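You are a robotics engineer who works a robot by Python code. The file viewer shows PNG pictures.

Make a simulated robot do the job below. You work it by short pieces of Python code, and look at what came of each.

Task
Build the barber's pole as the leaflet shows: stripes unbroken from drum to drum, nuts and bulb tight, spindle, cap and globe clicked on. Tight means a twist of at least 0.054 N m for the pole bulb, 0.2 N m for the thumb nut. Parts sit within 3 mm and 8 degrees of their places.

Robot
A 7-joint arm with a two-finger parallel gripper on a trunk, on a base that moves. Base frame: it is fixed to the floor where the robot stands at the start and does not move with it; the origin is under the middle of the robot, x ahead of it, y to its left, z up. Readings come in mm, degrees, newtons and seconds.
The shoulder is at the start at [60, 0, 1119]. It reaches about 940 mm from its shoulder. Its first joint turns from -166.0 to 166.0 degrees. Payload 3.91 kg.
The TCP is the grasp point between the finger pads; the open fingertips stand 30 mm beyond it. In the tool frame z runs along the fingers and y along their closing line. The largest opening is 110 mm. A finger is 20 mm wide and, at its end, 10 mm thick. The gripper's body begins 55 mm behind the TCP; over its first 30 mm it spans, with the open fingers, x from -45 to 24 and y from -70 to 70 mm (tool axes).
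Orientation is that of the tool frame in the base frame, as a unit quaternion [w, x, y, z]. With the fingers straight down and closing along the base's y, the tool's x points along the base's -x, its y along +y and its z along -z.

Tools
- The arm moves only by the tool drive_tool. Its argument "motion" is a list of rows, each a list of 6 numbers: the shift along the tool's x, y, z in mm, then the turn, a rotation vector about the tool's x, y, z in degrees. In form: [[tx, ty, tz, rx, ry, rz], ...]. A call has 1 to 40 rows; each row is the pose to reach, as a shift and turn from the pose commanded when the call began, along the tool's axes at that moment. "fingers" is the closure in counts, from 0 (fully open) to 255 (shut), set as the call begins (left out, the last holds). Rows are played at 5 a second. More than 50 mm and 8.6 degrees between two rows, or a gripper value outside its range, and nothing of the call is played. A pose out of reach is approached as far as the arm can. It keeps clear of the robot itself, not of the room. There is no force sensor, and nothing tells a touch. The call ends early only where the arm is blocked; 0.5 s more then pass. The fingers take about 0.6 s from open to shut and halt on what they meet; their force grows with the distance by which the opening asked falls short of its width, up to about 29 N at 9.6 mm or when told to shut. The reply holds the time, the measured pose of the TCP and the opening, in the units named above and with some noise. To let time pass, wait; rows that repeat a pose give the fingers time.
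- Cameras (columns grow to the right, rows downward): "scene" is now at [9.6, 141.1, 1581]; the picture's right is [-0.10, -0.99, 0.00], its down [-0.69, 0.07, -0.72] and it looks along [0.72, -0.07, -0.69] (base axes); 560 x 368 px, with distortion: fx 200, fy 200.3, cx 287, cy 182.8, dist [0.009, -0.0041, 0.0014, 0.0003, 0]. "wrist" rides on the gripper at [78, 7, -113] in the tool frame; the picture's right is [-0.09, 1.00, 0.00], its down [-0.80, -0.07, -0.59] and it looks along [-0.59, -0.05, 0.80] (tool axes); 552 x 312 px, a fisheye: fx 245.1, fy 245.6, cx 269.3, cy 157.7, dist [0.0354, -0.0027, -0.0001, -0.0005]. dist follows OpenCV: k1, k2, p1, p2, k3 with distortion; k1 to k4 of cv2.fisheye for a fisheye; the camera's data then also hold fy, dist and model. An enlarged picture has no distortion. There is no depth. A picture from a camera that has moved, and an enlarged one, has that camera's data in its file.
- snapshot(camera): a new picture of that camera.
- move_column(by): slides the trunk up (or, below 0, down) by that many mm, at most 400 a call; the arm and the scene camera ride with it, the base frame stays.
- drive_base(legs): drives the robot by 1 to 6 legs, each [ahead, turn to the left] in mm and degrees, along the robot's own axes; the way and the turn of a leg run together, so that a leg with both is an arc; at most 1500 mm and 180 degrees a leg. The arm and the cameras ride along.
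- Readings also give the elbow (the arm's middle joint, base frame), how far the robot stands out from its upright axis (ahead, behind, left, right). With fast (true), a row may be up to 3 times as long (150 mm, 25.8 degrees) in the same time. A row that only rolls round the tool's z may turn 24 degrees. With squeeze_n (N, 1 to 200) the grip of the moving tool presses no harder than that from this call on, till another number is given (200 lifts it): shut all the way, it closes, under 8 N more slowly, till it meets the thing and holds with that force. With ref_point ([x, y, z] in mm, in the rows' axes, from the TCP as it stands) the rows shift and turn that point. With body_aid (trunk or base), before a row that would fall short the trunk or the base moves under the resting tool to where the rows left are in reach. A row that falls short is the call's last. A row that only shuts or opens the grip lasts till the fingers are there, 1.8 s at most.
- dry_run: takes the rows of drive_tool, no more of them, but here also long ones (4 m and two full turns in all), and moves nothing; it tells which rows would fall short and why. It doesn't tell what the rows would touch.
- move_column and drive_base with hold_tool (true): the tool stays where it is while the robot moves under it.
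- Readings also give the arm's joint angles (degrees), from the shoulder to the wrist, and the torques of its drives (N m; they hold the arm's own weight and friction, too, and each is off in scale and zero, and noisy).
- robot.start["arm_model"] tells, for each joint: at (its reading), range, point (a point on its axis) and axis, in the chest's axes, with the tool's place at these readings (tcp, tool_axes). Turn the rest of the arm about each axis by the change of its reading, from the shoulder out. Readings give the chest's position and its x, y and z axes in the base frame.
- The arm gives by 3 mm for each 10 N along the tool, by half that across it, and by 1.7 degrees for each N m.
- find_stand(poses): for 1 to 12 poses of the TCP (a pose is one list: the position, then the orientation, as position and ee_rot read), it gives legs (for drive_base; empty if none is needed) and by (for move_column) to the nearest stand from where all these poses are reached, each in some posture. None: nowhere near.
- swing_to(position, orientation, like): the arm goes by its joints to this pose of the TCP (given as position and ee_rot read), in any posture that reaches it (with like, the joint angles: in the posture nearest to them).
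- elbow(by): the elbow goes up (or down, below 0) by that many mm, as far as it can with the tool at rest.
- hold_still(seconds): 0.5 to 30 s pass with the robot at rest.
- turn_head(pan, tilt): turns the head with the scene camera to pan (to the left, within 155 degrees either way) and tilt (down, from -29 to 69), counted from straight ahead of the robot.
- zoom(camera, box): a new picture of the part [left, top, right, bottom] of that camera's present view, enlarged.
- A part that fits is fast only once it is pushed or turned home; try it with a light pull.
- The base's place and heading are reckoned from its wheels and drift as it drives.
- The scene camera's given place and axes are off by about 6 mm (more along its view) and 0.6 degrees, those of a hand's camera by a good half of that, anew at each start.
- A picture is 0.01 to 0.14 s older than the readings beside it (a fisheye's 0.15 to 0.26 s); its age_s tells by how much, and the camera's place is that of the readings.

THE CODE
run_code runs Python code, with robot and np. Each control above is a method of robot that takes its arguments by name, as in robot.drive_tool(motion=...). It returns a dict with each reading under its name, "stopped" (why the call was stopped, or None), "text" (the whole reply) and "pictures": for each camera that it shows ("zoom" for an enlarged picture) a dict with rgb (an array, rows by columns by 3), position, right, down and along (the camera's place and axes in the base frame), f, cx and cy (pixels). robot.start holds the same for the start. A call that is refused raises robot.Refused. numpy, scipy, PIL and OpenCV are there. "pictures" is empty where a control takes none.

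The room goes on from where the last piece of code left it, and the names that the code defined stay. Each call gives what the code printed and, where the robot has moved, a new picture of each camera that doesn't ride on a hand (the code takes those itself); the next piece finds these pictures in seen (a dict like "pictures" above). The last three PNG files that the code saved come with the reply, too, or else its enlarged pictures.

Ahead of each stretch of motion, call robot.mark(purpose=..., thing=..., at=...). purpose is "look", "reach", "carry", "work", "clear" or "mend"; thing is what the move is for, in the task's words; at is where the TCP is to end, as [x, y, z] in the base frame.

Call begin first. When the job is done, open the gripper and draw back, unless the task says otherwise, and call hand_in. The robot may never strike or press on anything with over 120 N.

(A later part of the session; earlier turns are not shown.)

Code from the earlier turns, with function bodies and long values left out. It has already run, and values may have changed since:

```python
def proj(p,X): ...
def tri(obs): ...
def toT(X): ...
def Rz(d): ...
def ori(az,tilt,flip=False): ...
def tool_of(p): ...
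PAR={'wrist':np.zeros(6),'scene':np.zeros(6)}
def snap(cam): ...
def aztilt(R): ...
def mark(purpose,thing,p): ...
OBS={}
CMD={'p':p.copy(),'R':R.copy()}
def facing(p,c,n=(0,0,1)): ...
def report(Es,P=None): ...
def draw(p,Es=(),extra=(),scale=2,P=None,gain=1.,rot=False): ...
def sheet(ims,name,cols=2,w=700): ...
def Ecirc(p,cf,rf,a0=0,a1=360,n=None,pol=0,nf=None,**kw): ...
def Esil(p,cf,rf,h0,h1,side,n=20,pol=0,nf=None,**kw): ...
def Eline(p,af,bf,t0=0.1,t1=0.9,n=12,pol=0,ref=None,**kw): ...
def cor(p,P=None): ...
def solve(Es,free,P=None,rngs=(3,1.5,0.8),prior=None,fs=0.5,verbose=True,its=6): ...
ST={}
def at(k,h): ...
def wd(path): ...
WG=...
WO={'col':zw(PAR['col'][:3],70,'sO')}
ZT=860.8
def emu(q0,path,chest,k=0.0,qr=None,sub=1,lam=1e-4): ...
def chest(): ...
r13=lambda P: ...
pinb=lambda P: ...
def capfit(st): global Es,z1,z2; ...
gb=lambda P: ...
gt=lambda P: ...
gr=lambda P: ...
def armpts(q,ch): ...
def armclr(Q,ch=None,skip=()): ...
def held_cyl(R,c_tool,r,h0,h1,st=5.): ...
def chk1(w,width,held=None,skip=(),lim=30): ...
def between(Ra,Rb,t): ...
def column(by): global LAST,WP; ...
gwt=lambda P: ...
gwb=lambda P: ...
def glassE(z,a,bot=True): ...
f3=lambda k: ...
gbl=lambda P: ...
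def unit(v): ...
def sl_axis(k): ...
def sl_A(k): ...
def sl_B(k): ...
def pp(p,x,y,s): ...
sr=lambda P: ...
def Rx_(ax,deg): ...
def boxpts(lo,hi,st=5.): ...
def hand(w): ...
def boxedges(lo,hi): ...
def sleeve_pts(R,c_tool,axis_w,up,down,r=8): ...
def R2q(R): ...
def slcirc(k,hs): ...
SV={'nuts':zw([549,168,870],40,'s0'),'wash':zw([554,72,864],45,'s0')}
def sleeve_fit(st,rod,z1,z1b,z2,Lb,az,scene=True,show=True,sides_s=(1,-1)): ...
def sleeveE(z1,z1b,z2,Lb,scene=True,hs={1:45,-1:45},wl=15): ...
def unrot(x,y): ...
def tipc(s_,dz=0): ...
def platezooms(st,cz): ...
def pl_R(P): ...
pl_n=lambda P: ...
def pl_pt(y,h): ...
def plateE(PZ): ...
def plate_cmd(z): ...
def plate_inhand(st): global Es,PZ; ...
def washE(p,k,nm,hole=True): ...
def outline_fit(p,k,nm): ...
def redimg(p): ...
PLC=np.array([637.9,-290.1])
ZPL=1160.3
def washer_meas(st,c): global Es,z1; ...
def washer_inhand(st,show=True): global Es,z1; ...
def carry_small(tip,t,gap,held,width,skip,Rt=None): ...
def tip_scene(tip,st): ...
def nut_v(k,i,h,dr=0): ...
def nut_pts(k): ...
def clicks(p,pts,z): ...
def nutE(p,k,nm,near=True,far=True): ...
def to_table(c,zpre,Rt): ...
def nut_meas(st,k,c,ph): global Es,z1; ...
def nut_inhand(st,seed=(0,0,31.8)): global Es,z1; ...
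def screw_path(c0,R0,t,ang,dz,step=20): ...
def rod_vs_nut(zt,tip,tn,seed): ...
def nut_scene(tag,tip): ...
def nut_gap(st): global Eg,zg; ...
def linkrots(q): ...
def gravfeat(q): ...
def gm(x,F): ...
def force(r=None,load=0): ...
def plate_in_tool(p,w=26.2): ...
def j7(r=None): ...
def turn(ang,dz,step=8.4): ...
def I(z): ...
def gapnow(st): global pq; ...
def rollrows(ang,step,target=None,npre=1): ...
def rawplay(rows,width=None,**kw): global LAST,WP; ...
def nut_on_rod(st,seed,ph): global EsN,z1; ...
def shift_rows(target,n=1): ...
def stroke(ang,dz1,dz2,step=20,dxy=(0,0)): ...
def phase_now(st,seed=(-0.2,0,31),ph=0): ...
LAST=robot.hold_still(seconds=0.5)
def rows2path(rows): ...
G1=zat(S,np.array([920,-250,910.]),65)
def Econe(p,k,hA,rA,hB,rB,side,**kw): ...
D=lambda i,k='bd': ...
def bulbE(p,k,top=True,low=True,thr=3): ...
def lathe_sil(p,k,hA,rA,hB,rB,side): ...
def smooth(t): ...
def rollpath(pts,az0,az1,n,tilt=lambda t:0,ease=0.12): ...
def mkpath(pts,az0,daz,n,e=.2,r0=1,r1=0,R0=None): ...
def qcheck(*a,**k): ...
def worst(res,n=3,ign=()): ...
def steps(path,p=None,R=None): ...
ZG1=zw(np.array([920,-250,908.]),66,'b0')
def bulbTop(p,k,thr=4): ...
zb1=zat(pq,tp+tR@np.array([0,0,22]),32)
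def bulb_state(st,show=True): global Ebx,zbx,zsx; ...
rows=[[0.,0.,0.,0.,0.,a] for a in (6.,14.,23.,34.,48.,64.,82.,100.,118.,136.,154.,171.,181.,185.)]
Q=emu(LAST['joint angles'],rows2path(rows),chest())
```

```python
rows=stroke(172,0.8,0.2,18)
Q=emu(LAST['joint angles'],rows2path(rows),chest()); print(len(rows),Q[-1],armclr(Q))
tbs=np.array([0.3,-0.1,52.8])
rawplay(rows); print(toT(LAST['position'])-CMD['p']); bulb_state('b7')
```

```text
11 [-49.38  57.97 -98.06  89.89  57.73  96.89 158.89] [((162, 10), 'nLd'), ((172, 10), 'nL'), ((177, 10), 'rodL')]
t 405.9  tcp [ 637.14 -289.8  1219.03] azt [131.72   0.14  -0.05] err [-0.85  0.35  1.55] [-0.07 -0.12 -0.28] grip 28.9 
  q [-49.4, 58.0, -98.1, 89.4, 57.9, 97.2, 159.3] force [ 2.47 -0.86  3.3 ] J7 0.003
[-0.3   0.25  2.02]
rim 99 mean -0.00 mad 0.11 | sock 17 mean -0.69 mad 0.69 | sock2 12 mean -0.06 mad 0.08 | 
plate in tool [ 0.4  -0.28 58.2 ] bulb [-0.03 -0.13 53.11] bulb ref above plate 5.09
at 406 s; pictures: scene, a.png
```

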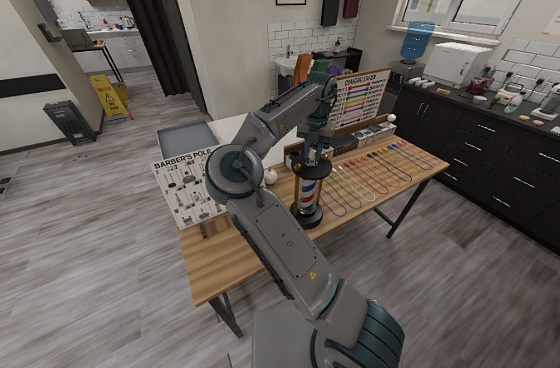

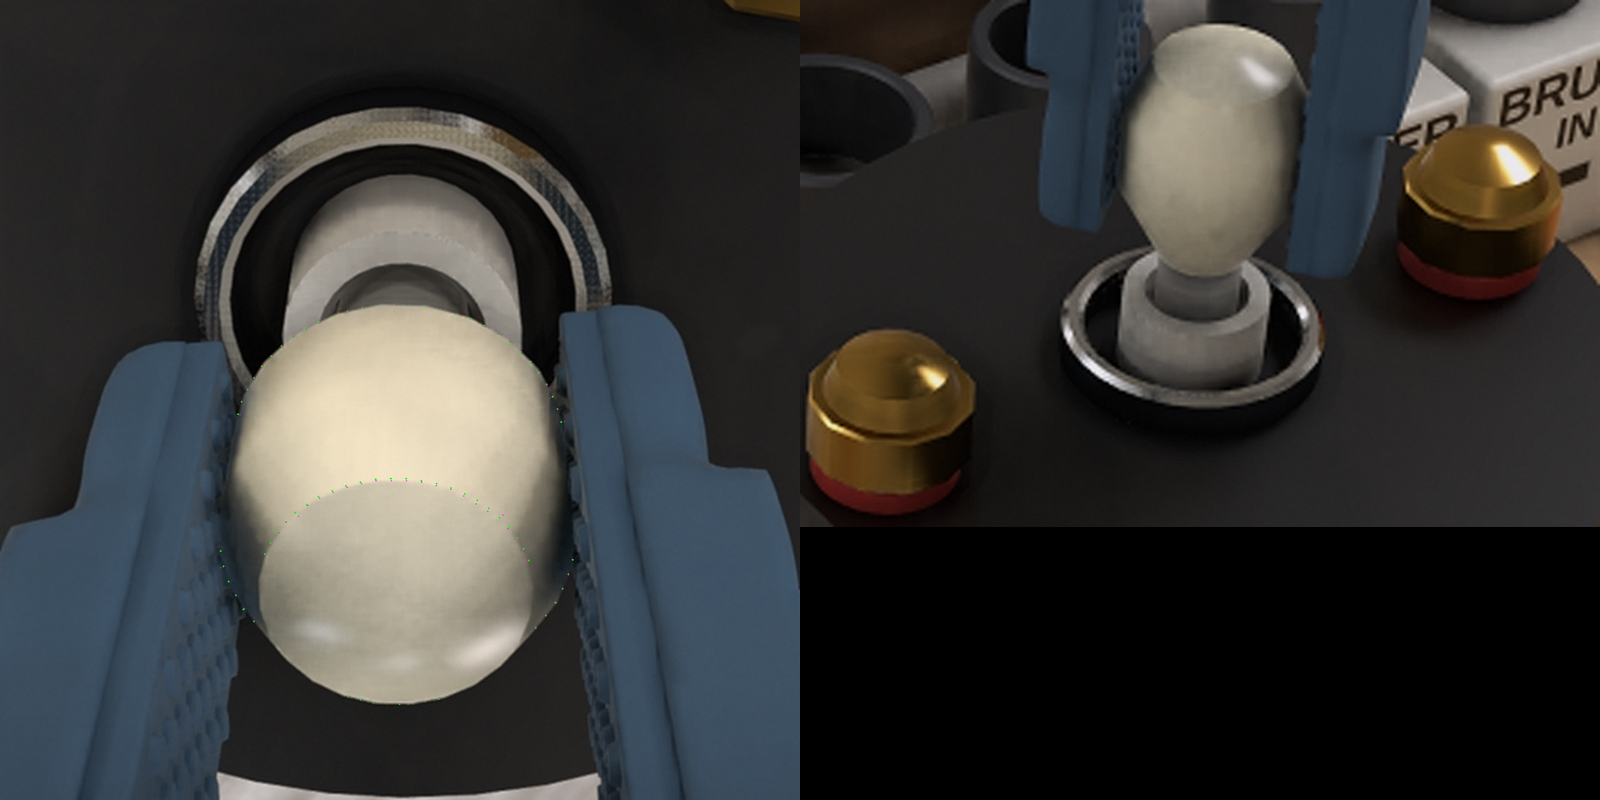

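```python
rawplay(rollrows(-360,23.9,[638.1,-290.1,1218.4],2),38,squeeze_n=200)
tbs=np.array([0.2,-0.1,53.3]); bulb_state('b8',show=False); i1=draw(zbx,Ebx,scale=2)
rawplay([[0.]*6],0,squeeze_n=10)
assert 27.5<LAST['grip_width']<31
rawplay(stroke(358,1.9,0.7,19.5))
print(toT(LAST['position'])-CMD['p']); bulb_state('b9',show=False)
sheet([i1,draw(zbx,Ebx,scale=2),I(zsx)],'a.png',cols=3,w=640)
```

```text
t 410.4  tcp [ 638.51 -290.03 1218.53] azt [132.04   0.16   0.11] err [0.41 0.07 0.13] [-0.16  0.    0.04] grip 38.1 
  q [-18.3, 20.7, -24.1, 89.4, 8.6, 71.7, -163.7] force [-0.51  0.94 -0.16] J7 0.032
rim 97 mean 0.01 mad 0.08 | sock 18 mean -0.62 mad 0.62 | sock2 12 mean -0.23 mad 0.26 | 
plate in tool [-0.23 -0.73 57.7 ] bulb [-0.46 -0.36 52.57] bulb ref above plate 5.13
t 411.5  tcp [ 638.46 -290.44 1218.38] azt [132.01   0.16   0.14] err [ 0.36 -0.34 -0.02] [-0.15  0.05  0.01] grip 29.2 
  q [-18.3, 20.8, -24.2, 89.3, 8.6, 71.8, -163.7] force [ 0.18 -0.86  0.03] J7 0.002
t 415.9  tcp [ 638.55 -292.12 1215.65] azt [134.06   0.06  -0.05] err [ 0.45 -2.02 -0.15] [ 0.01 -0.06  0.06] grip 29.2 
  q [-49.4, 57.7, -97.4, 89.6, 57.6, 96.5, 157.3] force [ 0.82 -1.28  0.12] J7 -0.027
[ 0.83 -0.47  0.1 ]
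rim 104 mean 0.01 mad 0.11 | sock 19 mean -0.51 mad 0.51 | sock2 9 mean -0.23 mad 0.23 | 
plate in tool [-0.16 -0.2  54.99] bulb [-0.57 -0.07 52.49] bulb ref above plate 2.49
at 416 s; pictures: scene, a.png
```

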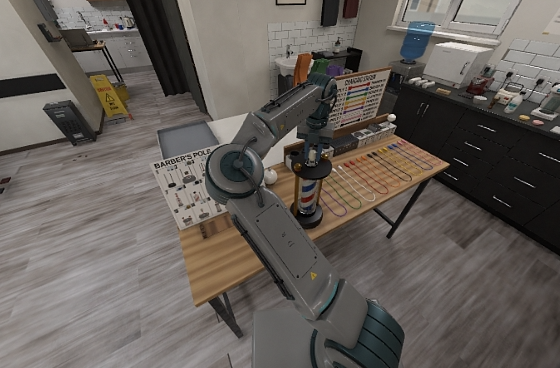

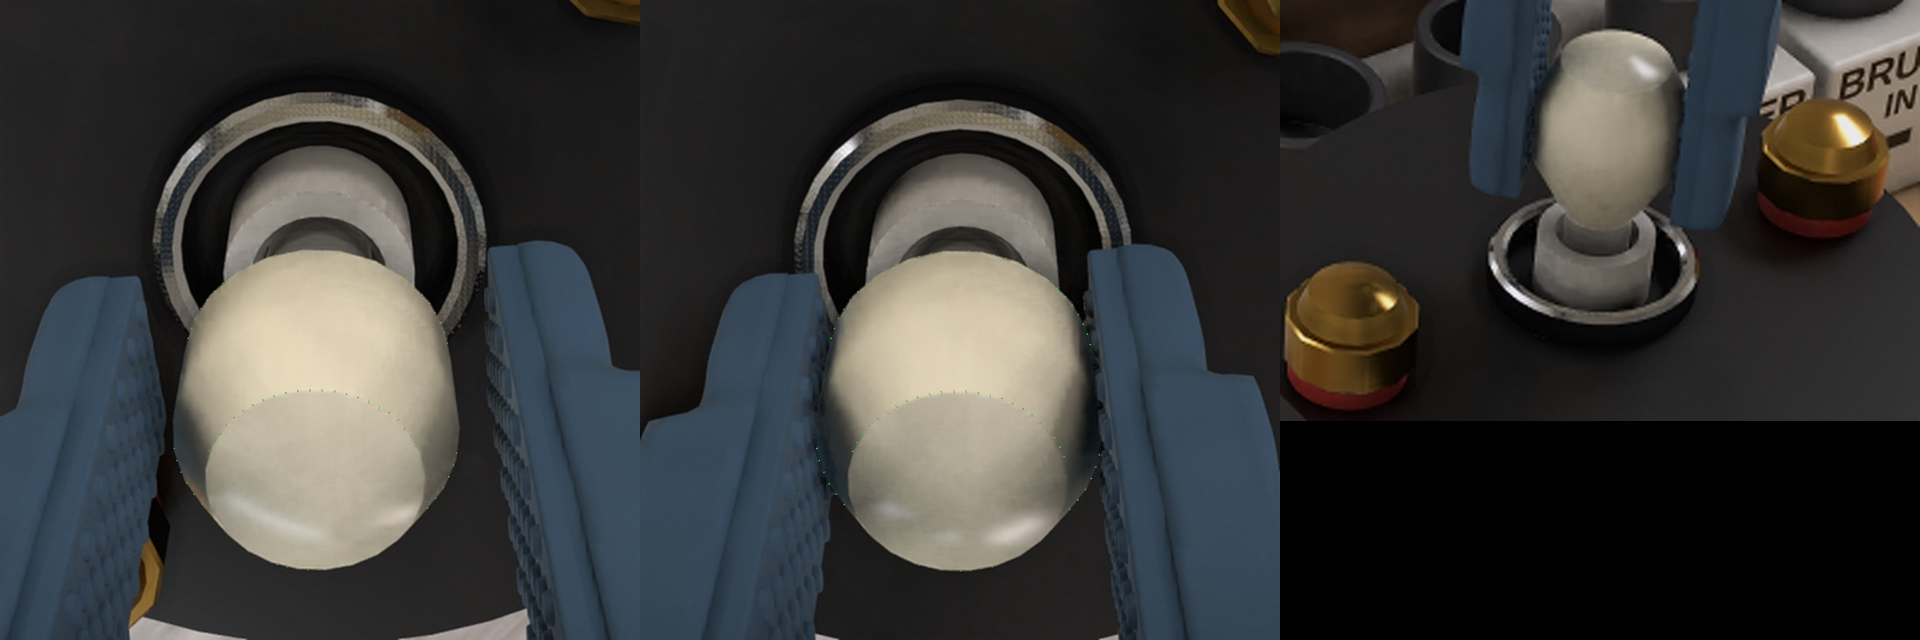

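```python
rawplay(rollrows(-364,23.9,[637.9,-289.9,1216.2],2),38,squeeze_n=200)
rawplay([[0.]*6],0,squeeze_n=10)
assert 27.5<LAST['grip_width']<31
rawplay(stroke(200,1.2,0.3,18))
print(toT(LAST['position'])-CMD['p']); tbs=np.array([0,-0.1,53.]); bulb_state('b10')
```

```text
t 420.4  tcp [ 639.64 -289.52 1216.83] azt [137.95   0.13   0.12] err [1.74 0.38 0.63] [-0.07  0.11 -0.05] grip 38.1 
  q [-17.7, 20.8, -23.3, 89.5, 8.4, 71.5, -169.3] force [ 0.2  -0.23 -0.48] J7 -0.008
t 421.6  tcp [ 638.48 -291.68 1215.67] azt [138.01   0.14   0.14] err [ 0.58 -1.78 -0.53] [-0.11  0.09  0.01] grip 29.1 
  q [-17.7, 20.8, -23.4, 89.5, 8.4, 71.5, -169.4] force [-0.06 -0.73 -0.02] J7 0.032
t 424.6  tcp [ 637.88 -289.94 1215.13] azt [-62.07   0.06   0.06] err [-0.02 -0.04  0.43] [ 0.   -0.06 -0.07] grip 29.1 
  q [-44.2, 32.7, -65.4, 89.9, 30.3, 77.0, 12.9] force [ 0.09 -0.93 -0.21] J7 0.062
[ 0.67  0.48 -0.6 ]
rim 91 mean -0.00 mad 0.13 | sock 21 mean -0.40 mad 0.40 | sock2 8 mean -0.38 mad 0.38 | 
plate in tool [-0.04 -0.6  53.83] bulb [-0.54 -0.17 52.83] bulb ref above plate 1.0
at 425 s; pictures: scene, a.png
```

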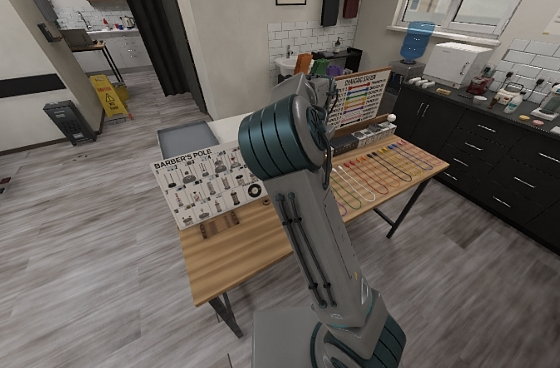

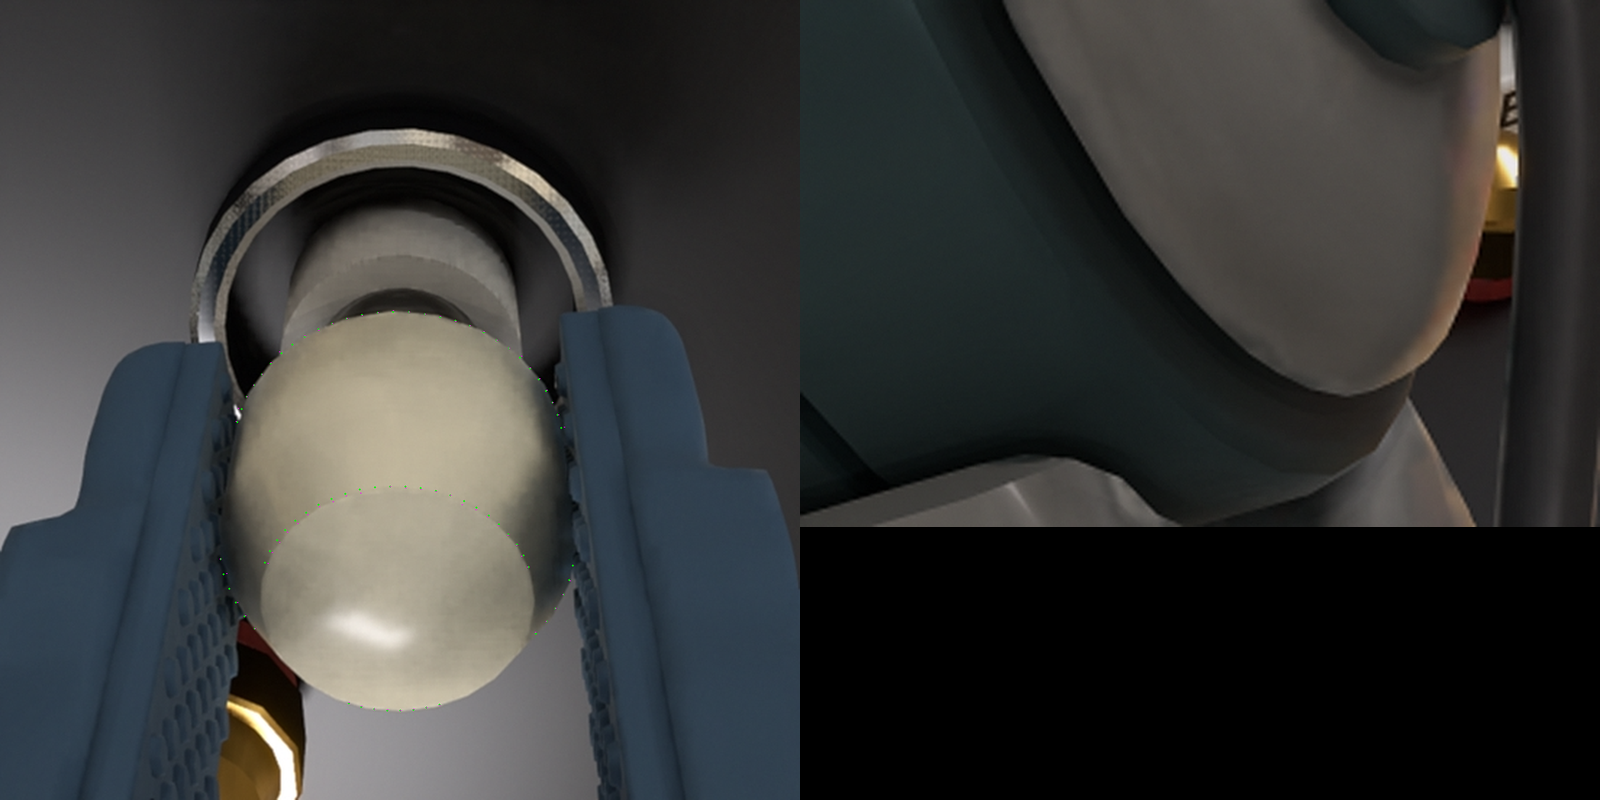

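```python
from scipy.ndimage import map_coordinates,gaussian_filter
def facet_phase(z,t,img=None,N=24,show=False):
    "phase (deg, in the tool frame) of the bulb's polygon from its near outline"
    tp,tR=tool_of(z); im=(z['rgb'] if img is None else img).astype(float); sc=im.shape[1]/z['rgb'].shape[1]
    g=gaussian_filter(im[...,0],0.7*sc); th=np.radians(np.arange(-62,62.1,.5)); rr=np.arange(14.0,16.0,.02); out=[]
    for a in th:
        X=tp+(np.array(t)+np.c_[rr*np.cos(a),rr*np.sin(a),-30.8+0*rr])@tR.T
        uv=proj(cor(z),X); uv=(uv+.5)*sc-.5; v=map_coordinates(g,[uv[:,1],uv[:,0]],order=3); d=-np.gradient(v); d=np.maximum(d,0)**3
        out.append((d*rr).sum()/max(d.sum(),1e-9))
    out=np.array(out); res={}
    for n in ([N] if not show else range(12,40,2)):
        A=np.c_[np.vander(th,6),np.cos(n*th),np.sin(n*th)]; c=np.linalg.lstsq(A,out,rcond=None)[0]; res[n]=(round(np.hypot(*c[-2:]),3),round(np.degrees(np.arctan2(c[-1],c[-2]))/n,2))
    return res
print(facet_phase(zbx,[-0.54,-0.17,52.83],show=True))
print(i1.size)
z8=dict(zbx); print(facet_phase(zbx,[-0.46,-0.36,52.57],img=np.array(i1)))
```

```text
{12: (np.float64(0.073), np.float64(-7.72)), 14: (np.float64(0.058), np.float64(-8.71)), 16: (np.float64(0.073), np.float64(6.99)), 18: (np.float64(0.066), np.float64(5.67)), 20: (np.float64(0.047), np.float64(-1.84)), 22: (np.float64(0.082), np.float64(-0.99)), 24: (np.float64(0.031), np.float64(4.62)), 26: (np.float64(0.088), np.float64(6.14)), 28: (np.float64(0.009), np.float64(4.55)), 30: (np.float64(0.073), np.float64(0.66)), 32: (np.float64(0.02), np.float64(0.81)), 34: (np.float64(0.071), np.float64(-3.72)), 36: (np.float64(0.049), np.float64(-3.67)), 38: (np.float64(0.063), np.float64(2.27))}
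(1104, 1104)
{24: (np.float64(0.04), np.float64(-0.52))}
at 425 s; pictures: none, as the robot has not moved
```

```python
def facet_prof(z,t,img=None,h=30.8,r0=15.0,a0=-70,a1=70):
    tp,tR=tool_of(z); im=(z['rgb'] if img is None else img).astype(float); sc=im.shape[1]/z['rgb'].shape[1]
    g=gaussian_filter(im[...,0],0.6*sc); th=np.radians(np.arange(a0,a1+.1,.5)); rr=np.arange(r0-.45,r0+.45,.01); out=[]
    for a in th:
        X=tp+(np.array(t)+np.c_[rr*np.cos(a),rr*np.sin(a),-h+0*rr])@tR.T
        uv=proj(cor(z),X); uv=(uv+.5)*sc-.5; v=map_coordinates(g,[uv[:,1],uv[:,0]],order=3); d=np.maximum(-np.gradient(v),0); d=np.maximum(d-.5*d.max(),0)
        out.append((d*rr).sum()/max(d.sum(),1e-9))
    return th,np.array(out)
def facet_phase(z,t,img=None,Ns=(24,),**k):
    th,out=facet_prof(z,t,img,**k); res={}
    for n in Ns:
        A=np.c_[np.vander(th,7),np.cos(n*th),np.sin(n*th)]; w=np.ones(len(th))
        for it in range(4):
            c=np.linalg.lstsq(A*w[:,None],out*w,rcond=None)[0]; e=out-A@c; w=1/np.sqrt(1+(e/.03)**2)
        res[n]=(float(round(np.hypot(*c[-2:]),3)),float(round(np.degrees(np.arctan2(c[-1],c[-2]))/n,2)))
    return res
print(facet_phase(zbx,[-0.54,-0.17,52.83],Ns=range(12,40,2)))
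print(facet_phase(zb1,[0.22,-0.06,53.41],Ns=range(12,40,2)))
print(facet_phase(zbx,[-0.46,-0.36,52.57],img=np.array(i1),Ns=(20,24,28,32)))
print(np.round(facet_prof(zbx,[-0.54,-0.17,52.83])[1][::2],2))
```

```text
{12: (0.011, -7.62), 14: (0.017, 11.05), 16: (0.017, 5.01), 18: (0.011, 3.62), 20: (0.012, -4.2), 22: (0.019, 1.2), 24: (0.048, 3.37), 26: (0.027, 4.01), 28: (0.019, -2.77), 30: (0.009, 2.97), 32: (0.005, -0.95), 34: (0.021, -2.76), 36: (0.019, 3.66), 38: (0.017, 0.78)}
{12: (0.004, 2.74), 14: (0.01, -10.24), 16: (0.01, 3.91), 18: (0.003, -1.58), 20: (0.02, -8.22), 22: (0.021, 0.65), 24: (0.051, -0.26), 26: (0.019, -0.32), 28: (0.01, 5.5), 30: (0.004, -1.98), 32: (0.006, 1.49), 34: (0.004, -1.85), 36: (0.006, -2.68), 38: (0.006, 1.96)}
{20: (0.014, 8.48), 24: (0.046, -0.3), 28: (0.012, -3.2), 32: (0.005, 3.49)}
[14.96 15.   15.17 15.2  15.35 15.42 14.71 14.78 14.91 14.95 14.96 15.   15.05 15.09 15.07 15.04 15.02 15.01 14.99 14.98 14.98 14.98 14.99 14.99 15.01 15.02
 15.04 15.07 15.09 15.07 15.04 15.01 15.13 15.28 15.41 14.94 15.16 14.9  14.93 14.94 14.76 14.83 15.03 15.06 15.05 14.99 14.98 14.94 14.98 14.93 14.99 14.95
 14.95 14.98 14.98 15.   15.02 15.04 15.04 15.03 15.01 15.   15.   14.99 14.98 14.98 14.98 14.98 15.   15.01 15.02 15.06 15.09 15.1  15.1  15.07 15.05 15.03
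 15.02 14.99 14.99 15.   15.01 14.99 14.99 15.02 15.03 15.07 15.1  15.09 15.05 15.04 15.   14.98 14.97 14.94 14.95 15.01 15.01 15.03 15.04 15.03 15.05 15.11
 15.1  15.08 15.05 15.02 15.   15.   15.01 14.99 14.97 14.96 15.02 15.03 15.05 15.1  15.06 15.41 15.28 15.09 15.05 15.02 15.02 15.02 15.02 15.01 15.03 15.05
 15.06 15.09 15.12 15.15 15.14 15.1  15.07 15.05 15.04 15.04 15.03]
at 425 s; pictures: none, as the robot has not moved
```

```python
rawplay(stroke(151,0.8,0.3,17))
tpl,t=bulb_state('b11'); print(facet_phase(zbx,t))
```

```text
t 427.0  tcp [ 638.66 -291.56 1213.71] azt [146.93   0.39  -0.24] err [ 0.76 -1.66  0.11] [ 0.03 -0.39 -0.07] grip 29.1 
  q [-50.0, 55.4, -95.1, 90.2, 55.6, 93.9, 145.6] force [ 3.47 -3.2   0.93] J7 0.043
rim 102 mean 0.03 mad 0.11 | sock 24 mean -0.56 mad 0.56 | sock2 7 mean -0.70 mad 0.70 | 
plate in tool [-0.3  -0.31 52.71] bulb [-0.73 -0.09 53.23] bulb ref above plate -0.52
{24: (0.051, 2.99)}
at 427 s; pictures: scene, a.png
```

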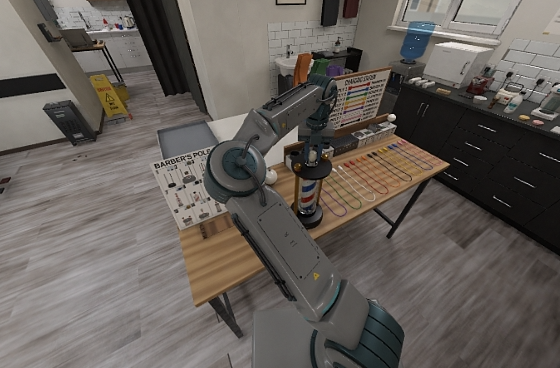

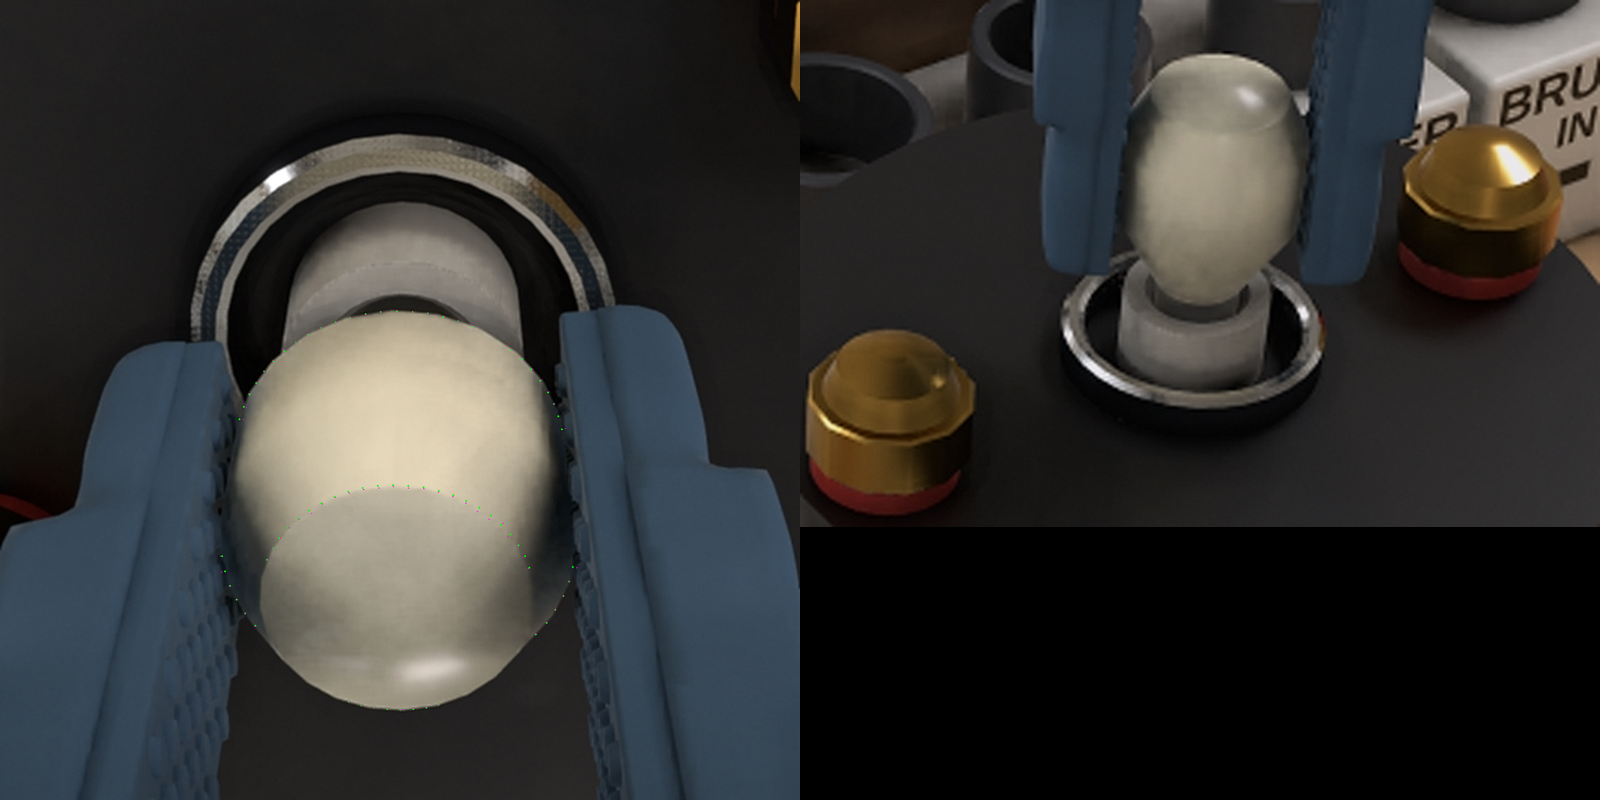

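```python
rawplay([[0,0,0,0,0,a] for a in (8.,15.,20.,23.)])
tpl,t=bulb_state('b12'); print(facet_phase(zbx,t),LAST['joint torques'])
```

```text
t 428.3  tcp [ 638.6  -290.57 1212.68] azt [124.18   0.12  -0.07] err [ 0.7  -0.67 -0.92] [-0.04 -0.11  0.18] grip 29.1 
  q [-49.4, 58.9, -98.4, 90.1, 58.7, 97.1, 166.3] force [ 0.29 -0.66  1.67] J7 0.193
rim 98 mean -0.00 mad 0.11 | sock 20 mean -0.86 mad 0.86 | sock2 7 mean -0.68 mad 0.68 | 
plate in tool [ 0.2  -0.31 52.64] bulb [-0.41 -0.03 53.08] bulb ref above plate -0.44
{24: (0.047, -4.84)} [-0.68, -17.15, -6.78, -5.11, 0.13, 0.06, 0.22]
at 428 s; pictures: scene, a.png
```

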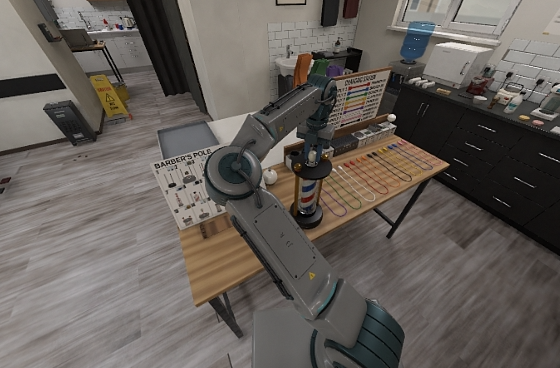

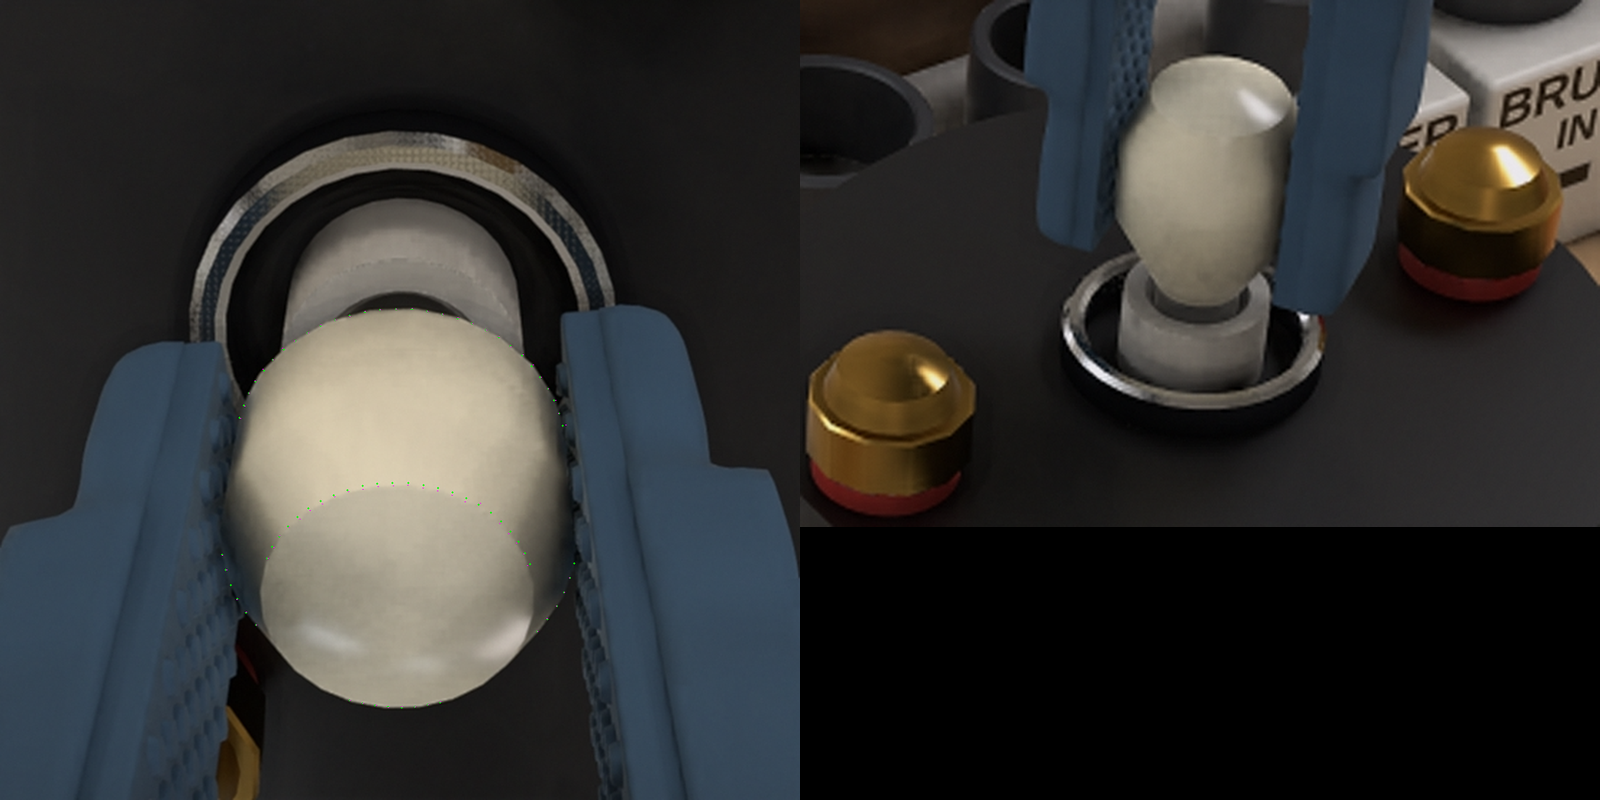

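```python
OBS['bulbP']=('cyl',*PLC,15.2,ZPL,ZPL+55)
for nm,p in [('ZG1',ZG1),('SV',SV['globe']),('G1',G1)]: print(nm,cor(p)['position'].round(1),p.get('st'))
print(type(WO),type(WG))
def Esph(p,cf,rf,a0=0,a1=360,n=60,**kw):
    cam=cor(p)['position']
    def geo(P):
        c=cf(P); r=rf(P); v=cam-c; d=np.linalg.norm(v); return c+v/d*r*r/d, r*np.sqrt(1-r*r/d/d), v/d
    return Ecirc(p,lambda P:geo(P)[0],lambda P:geo(P)[1],a0,a1,n=n,nf=lambda P:geo(P)[2],**kw)
s=650/552
X,e=tri([pp(ZG1,1697-1300,313,s),pp(SV['globe'],1173-750,392,750/552),pp(G1,380,275,750/560)]); print(X,e)
F,e=tri([pp(ZG1,1566-1300,473,s),pp(SV['globe'],935-750,368,750/552),pp(G1,369,107,750/560)]); print(F,e)
PAR['gs']=np.r_[X,39.]
Eg={nm:[Esph(p,lambda P:P['gs'][:3],lambda P:P['gs'][3],thr=3,name=nm)] for nm,p in [('ZG1',ZG1),('SV',SV['globe']),('G1',G1)]}
solve(sum(Eg.values(),[]),['gs'],rngs=(4,2.5,1.5,1),verbose=False); report(sum(Eg.values(),[])); print(PAR['gs'])
sheet([draw(ZG1,Eg['ZG1']),draw(SV['globe'],Eg['SV']),draw(G1,Eg['G1'])],'a.png',cols=3,w=660)
```

```text
ZG1 [ 731.1 -215.5 1074. ] b0
SV [ 630.2 -196.9 1206.1] s5st
G1 [ 190.1   75.8 1613.3] None
<class 'dict'> <class 'dict'>
[ 922.   -248.7   901.21] [2.48 3.22 2.19]
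[ 914.74 -245.87  962.43] [0.85 1.37 0.54]
ZG1 48 mean -0.08 mad 0.24 | SV 41 mean -0.54 mad 1.83 | G1 52 mean 0.07 mad 0.25 | 
[ 916.84 -246.68  903.3    40.11]
at 428 s; pictures: a.png
```

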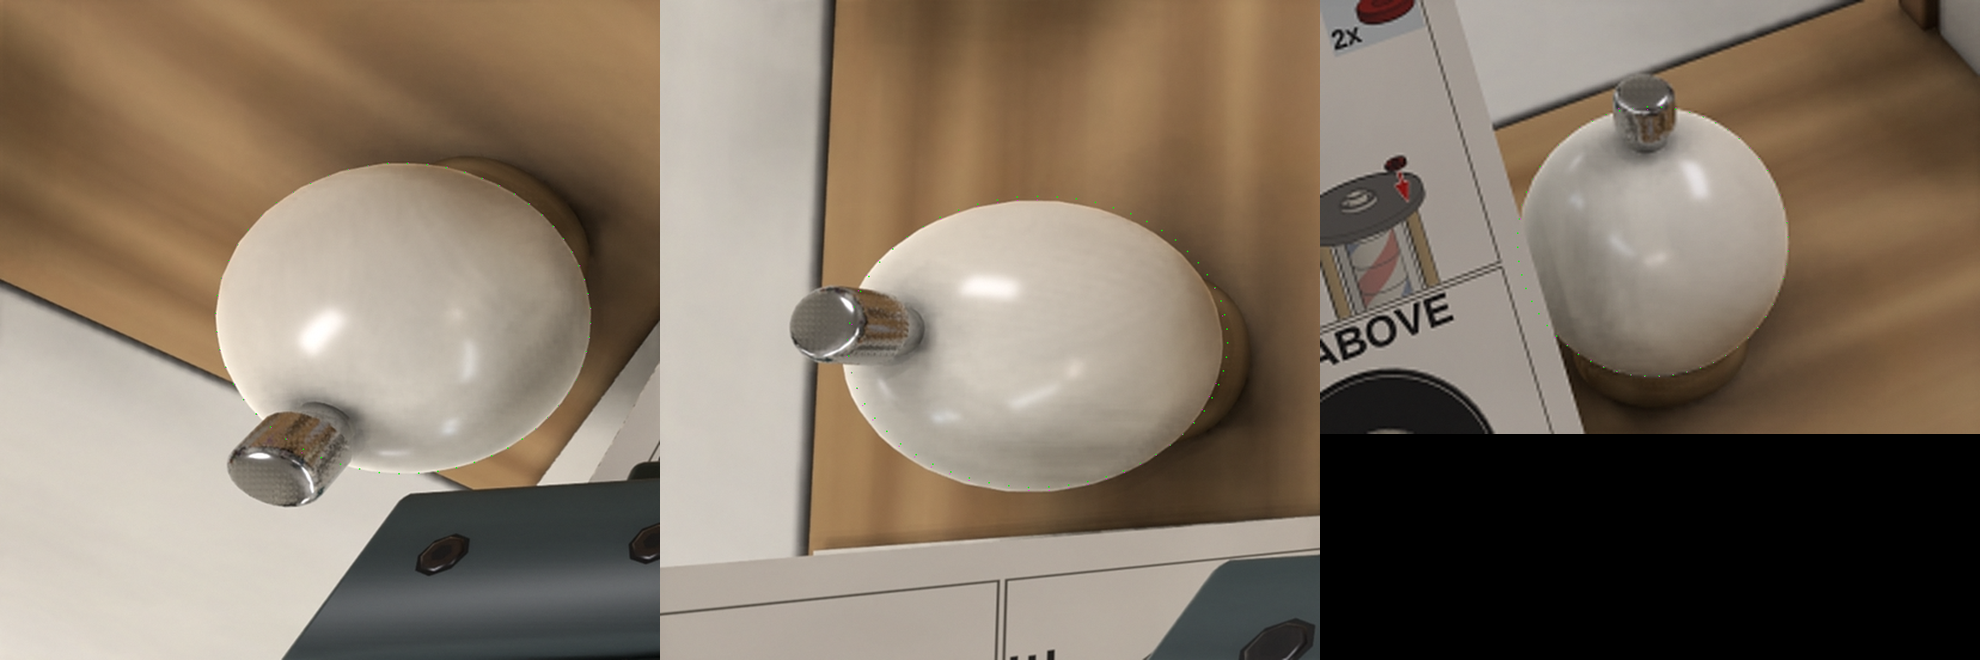

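```python
PAR['gf']=np.array([8.6,45.5,59.3,26.5,-42.3])   # knob r, knob bottom, knob top, neck r, neck bottom (from the ball's centre)
def globeE(p,k,neck=True,thr=3):
    a=facing(p,PAR[k][:3])
    Es=[Esph(p,lambda P:P[k][:3],lambda P:40.1,thr=thr,name='ball')]
    Es+=[Esil(p,at(k,0),D(0,'gf'),48.5,56,s_,n=8,thr=thr,name='ks') for s_ in (1,-1)]
    if neck: Es.append(Ecirc(p,at(k,D(4,'gf')),D(3,'gf'),a-40,a+40,n=20,thr=1.5,name='neck'))
    return Es
ims=[]
for nm,p in [('ZG1',ZG1),('G1',G1),('SV',SV['globe'])]:
    k='g_'+nm; PAR[k]=np.r_[PAR['gs'][:3],0,0]; Es=globeE(p,k)
    solve(Es[:1],[(k,[0,1])],rngs=(3,1.5,1),verbose=False); print(nm,PAR[k])
    a=facing(p,PAR[k][:3])
    ex=[Ecirc(p,at(k,D(2,'gf')),lambda P:P['gf'][0]-2,0,360,n=24),Ecirc(p,at(k,lambda P:P['gf'][2]-2),D(0,'gf'),0,360,n=24),Ecirc(p,at(k,lambda P:P['gf'][1]),D(0,'gf'),a-90,a+90,n=14)]
    ims.append(draw(p,Es+ex,scale=3,gain=1.2))
sheet(ims[:2],'a.png',cols=2,w=1000); sheet(ims[2:],'b.png',cols=1,w=1000)
```

```text
ZG1 [ 916.7  -246.71  903.3     0.      0.  ]
G1 [ 916.93 -246.72  903.3     0.      0.  ]
SV [ 918.55 -245.64  903.3     0.      0.  ]
at 428 s; pictures: a.png, b.png
```

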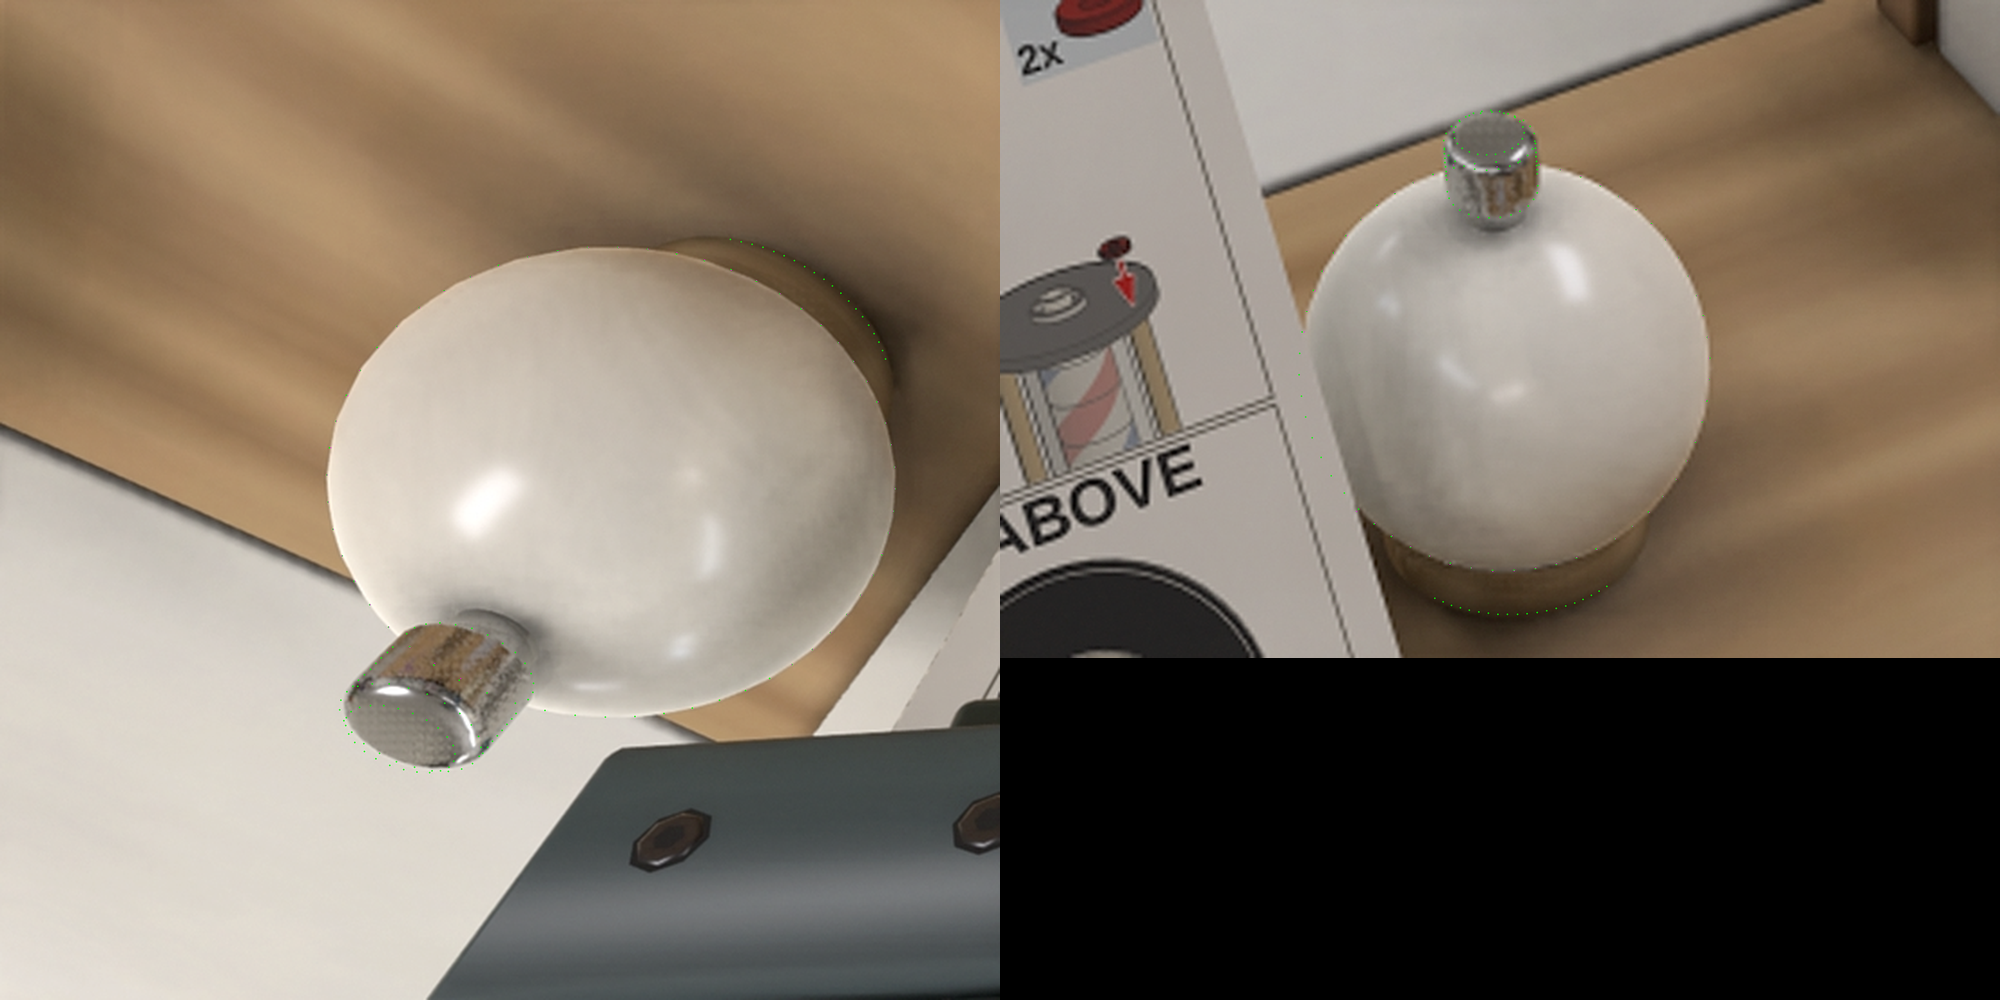

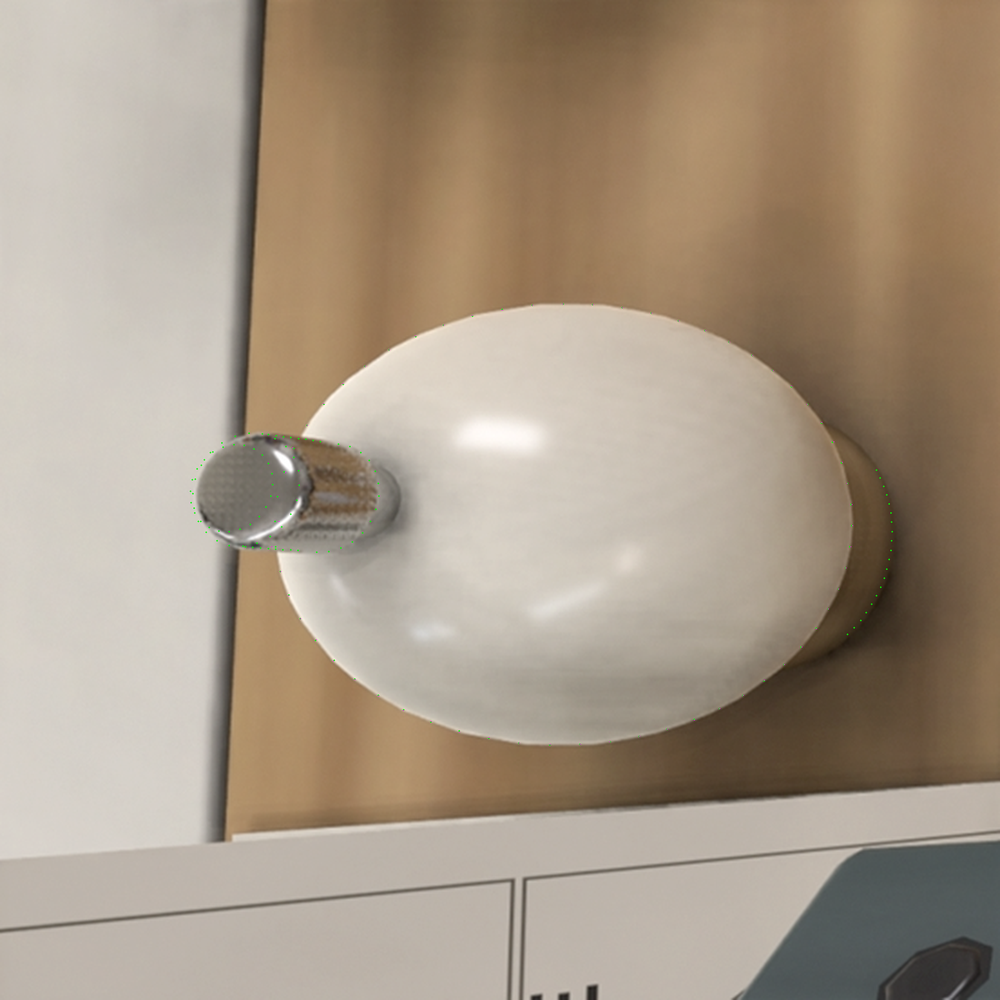

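```python
cG=np.array([916.8,-246.7]); zK=903.3+50.5; KN=np.r_[cG,zK]
OBS.pop('globe'); OBS['knob']=('cyl',*cG,8.6,940,961.8)
for i,(r,z0,z1) in enumerate([(40,ZT,921),(36,921,929),(31,929,935),(24.5,935,939.5),(17,939.5,942.2),(10,942.2,943.4)]): OBS['gl%d'%i]=('cyl',*cG,r,z0,z1)
def mkpath2(pts,R1,n,e=.2,r0=1,r1=0,R0=None,daz=None):
    f,L,prof=rollpath(pts,0,0,n); u=prof(n,e); m=n-r0-r1; w=np.r_[np.zeros(r0),prof(m,1.2/m),np.ones(r1)]
    R0=CMD['R'] if R0 is None else R0
    if daz is None: return [(f(L*a),between(R0,R1,b)) for a,b in zip(u,w)]
    Rm=Rz(-daz)@R1
    return [(f(L*a),Rz(daz*b)@between(R0,Rm,b)) for a,b in zip(u,w)]
p0=CMD['p'].copy(); az0=aztilt(CMD['R'])[0]; print(p0,az0)
for flip in (True,False):
  for az in (-20,-10,0):
    for tilt in (22,28):
      Rg=ori(az,tilt,flip); g=KN-Rg@np.array([0,0,23.5]); pg=g+[0,0,42]
      daz=(az+(180 if flip else 360)-az0)
      pts=[p0,p0+[0,0,40],p0+[50,4,62],[790,-262,1235],[880,-248,1120],pg+[-2,0,35],pg]
      path=mkpath2(pts,Rg,16 if flip else 33,e=.2,r0=3,r1=1,daz=daz); full=path+[(g+[0,0,20],Rg),(g,Rg)]
      Q=emu(LAST['joint angles'],full,chest()); res=qcheck(full[2:],36,lim=60,p0=full[1])
      print(flip,az,tilt,steps(path).round(1),Q[-1].round(0),armclr(Q)[:2],wd(full).max(),worst(res,3,[k for k in res if k.startswith('fing') and ('gl' in k or 'knob' in k or 'bulbP' in k)]))
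```

```text
[ 637.9 -289.9 1213.6] 123.99999999999997
True -20 22 [41.2  3.9] [-41.  94. -99.  60. 106.  76. 157.] [((49, 17), 'plate'), ((63, 14), 'nL')] 687.0 [(1.6, 'fing-leaflet'), (3.2, 'body-leaflet'), (40.6, 'cam-leaflet')]
True -20 28 [41.3  4.2] [-45.  94. -97.  68. 110.  70. 152.] [((47, 17), 'plate'), ((64, 14), 'nL')] 676.0 [(0.8, 'fing-leaflet'), (9.5, 'body-leaflet'), (42.3, 'fing-nRd')]
True -10 22 [41.2  4.7] [-40.  87. -86.  60.  98.  70. 143.] [((39, 17), 'plate'), ((54, 16), 'nL')] 686.0 [(4.6, 'fing-leaflet'), (12.2, 'body-leaflet'), (34.9, 'cam-leaflet')]
True -10 28 [41.2  5. ] [-43.  85. -82.  68. 101.  63. 136.] [((33, 17), 'plate'), ((51, 16), 'nL')] 674.0 [(4.1, 'fing-leaflet'), (18.9, 'body-leaflet'), (39.3, 'cam-leaflet')]
True 0 22 [41.2  5.6] [-37.  81. -76.  59.  91.  67. 132.] [((28, 17), 'plate'), ((42, 17), 'nL')] 685.0 [(7.7, 'fing-leaflet'), (21.4, 'body-leaflet'), (27.9, 'cam-leaflet')]
True 0 28 [41.2  5.8] [-40.  80. -74.  67.  97.  62. 124.] [((19, 17), 'plate'), ((37, 17), 'nL')] 673.0 [(7.7, 'fing-leaflet'), (28.1, 'body-leaflet'), (36.6, 'cam-leaflet')]
False -20 22 [21.8  7.8] [-34.  70. -51.  60.  58.  49. -19.] [((44, 34), 'plate'), ((51, 34), 'nLd')] 730.0 [(1.6, 'fing-leaflet'), (3.2, 'body-leaflet'), (24.3, 'fing-socket')]
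False -20 28 [21.8  7.8] [-36.  67. -47.  68.  60.  38. -25.] [((38, 34), 'plate'), ((48, 34), 'nLd')] 732.0 [(0.8, 'fing-leaflet'), (9.5, 'body-leaflet'), (24.4, 'fing-socket')]
False -10 22 [21.8  8.2] [-32.  68. -46.  60.  58.  49. -32.] [((33, 34), 'plate'), ((39, 34), 'nLd')] 726.0 [(4.6, 'fing-leaflet'), (12.2, 'body-leaflet'), (24.3, 'fing-socket')]
False -10 28 [21.8  8.2] [-32.  64. -41.  68.  61.  38. -38.] [((23, 34), 'plate'), ((33, 34), 'nLd')] 728.0 [(4.1, 'fing-leaflet'), (18.9, 'body-leaflet'), (24.3, 'fing-socket')]
False 0 22 [21.8  8.5] [-29.  67. -42.  59.  58.  50. -43.] [((24, 34), 'plate'), ((28, 34), 'nLd')] 722.0 [(7.7, 'fing-leaflet'), (20.4, 'body-leaflet'), (24.3, 'fing-socket')]
False 0 28 [21.8  8.5] [-27.  63. -35.  67.  61.  40. -51.] [((11, 34), 'plate'), ((18, 34), 'nLd')] 724.0 [(7.7, 'fing-leaflet'), (24.3, 'fing-socket'), (25.2, 'body-leaflet')]
at 428 s; pictures: none, as the robot has not moved
```

```python
lo,hi,RL,oL=OBS['leaflet'][1:]
def edgeE(p,v): 
    return [Eline(p,lambda P,v=v:oL+RL@np.array([0,0,0.])+[0,v,0],lambda P,v=v:oL+RL@np.array([0,0,300.])+[0,v,0],t0=0,t1=1,n=40)]
S=snap('scene')
ims=[]
for p in (ST['b0']['full'],ST['b2']['full'],SV['globe'],G1):
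    ims.append(draw(p,edgeE(p,-196)+edgeE(p,-206),scale=2))
sheet(ims,'a.png',cols=2,w=1000)
```

```text
at 428 s; pictures: a.png
```

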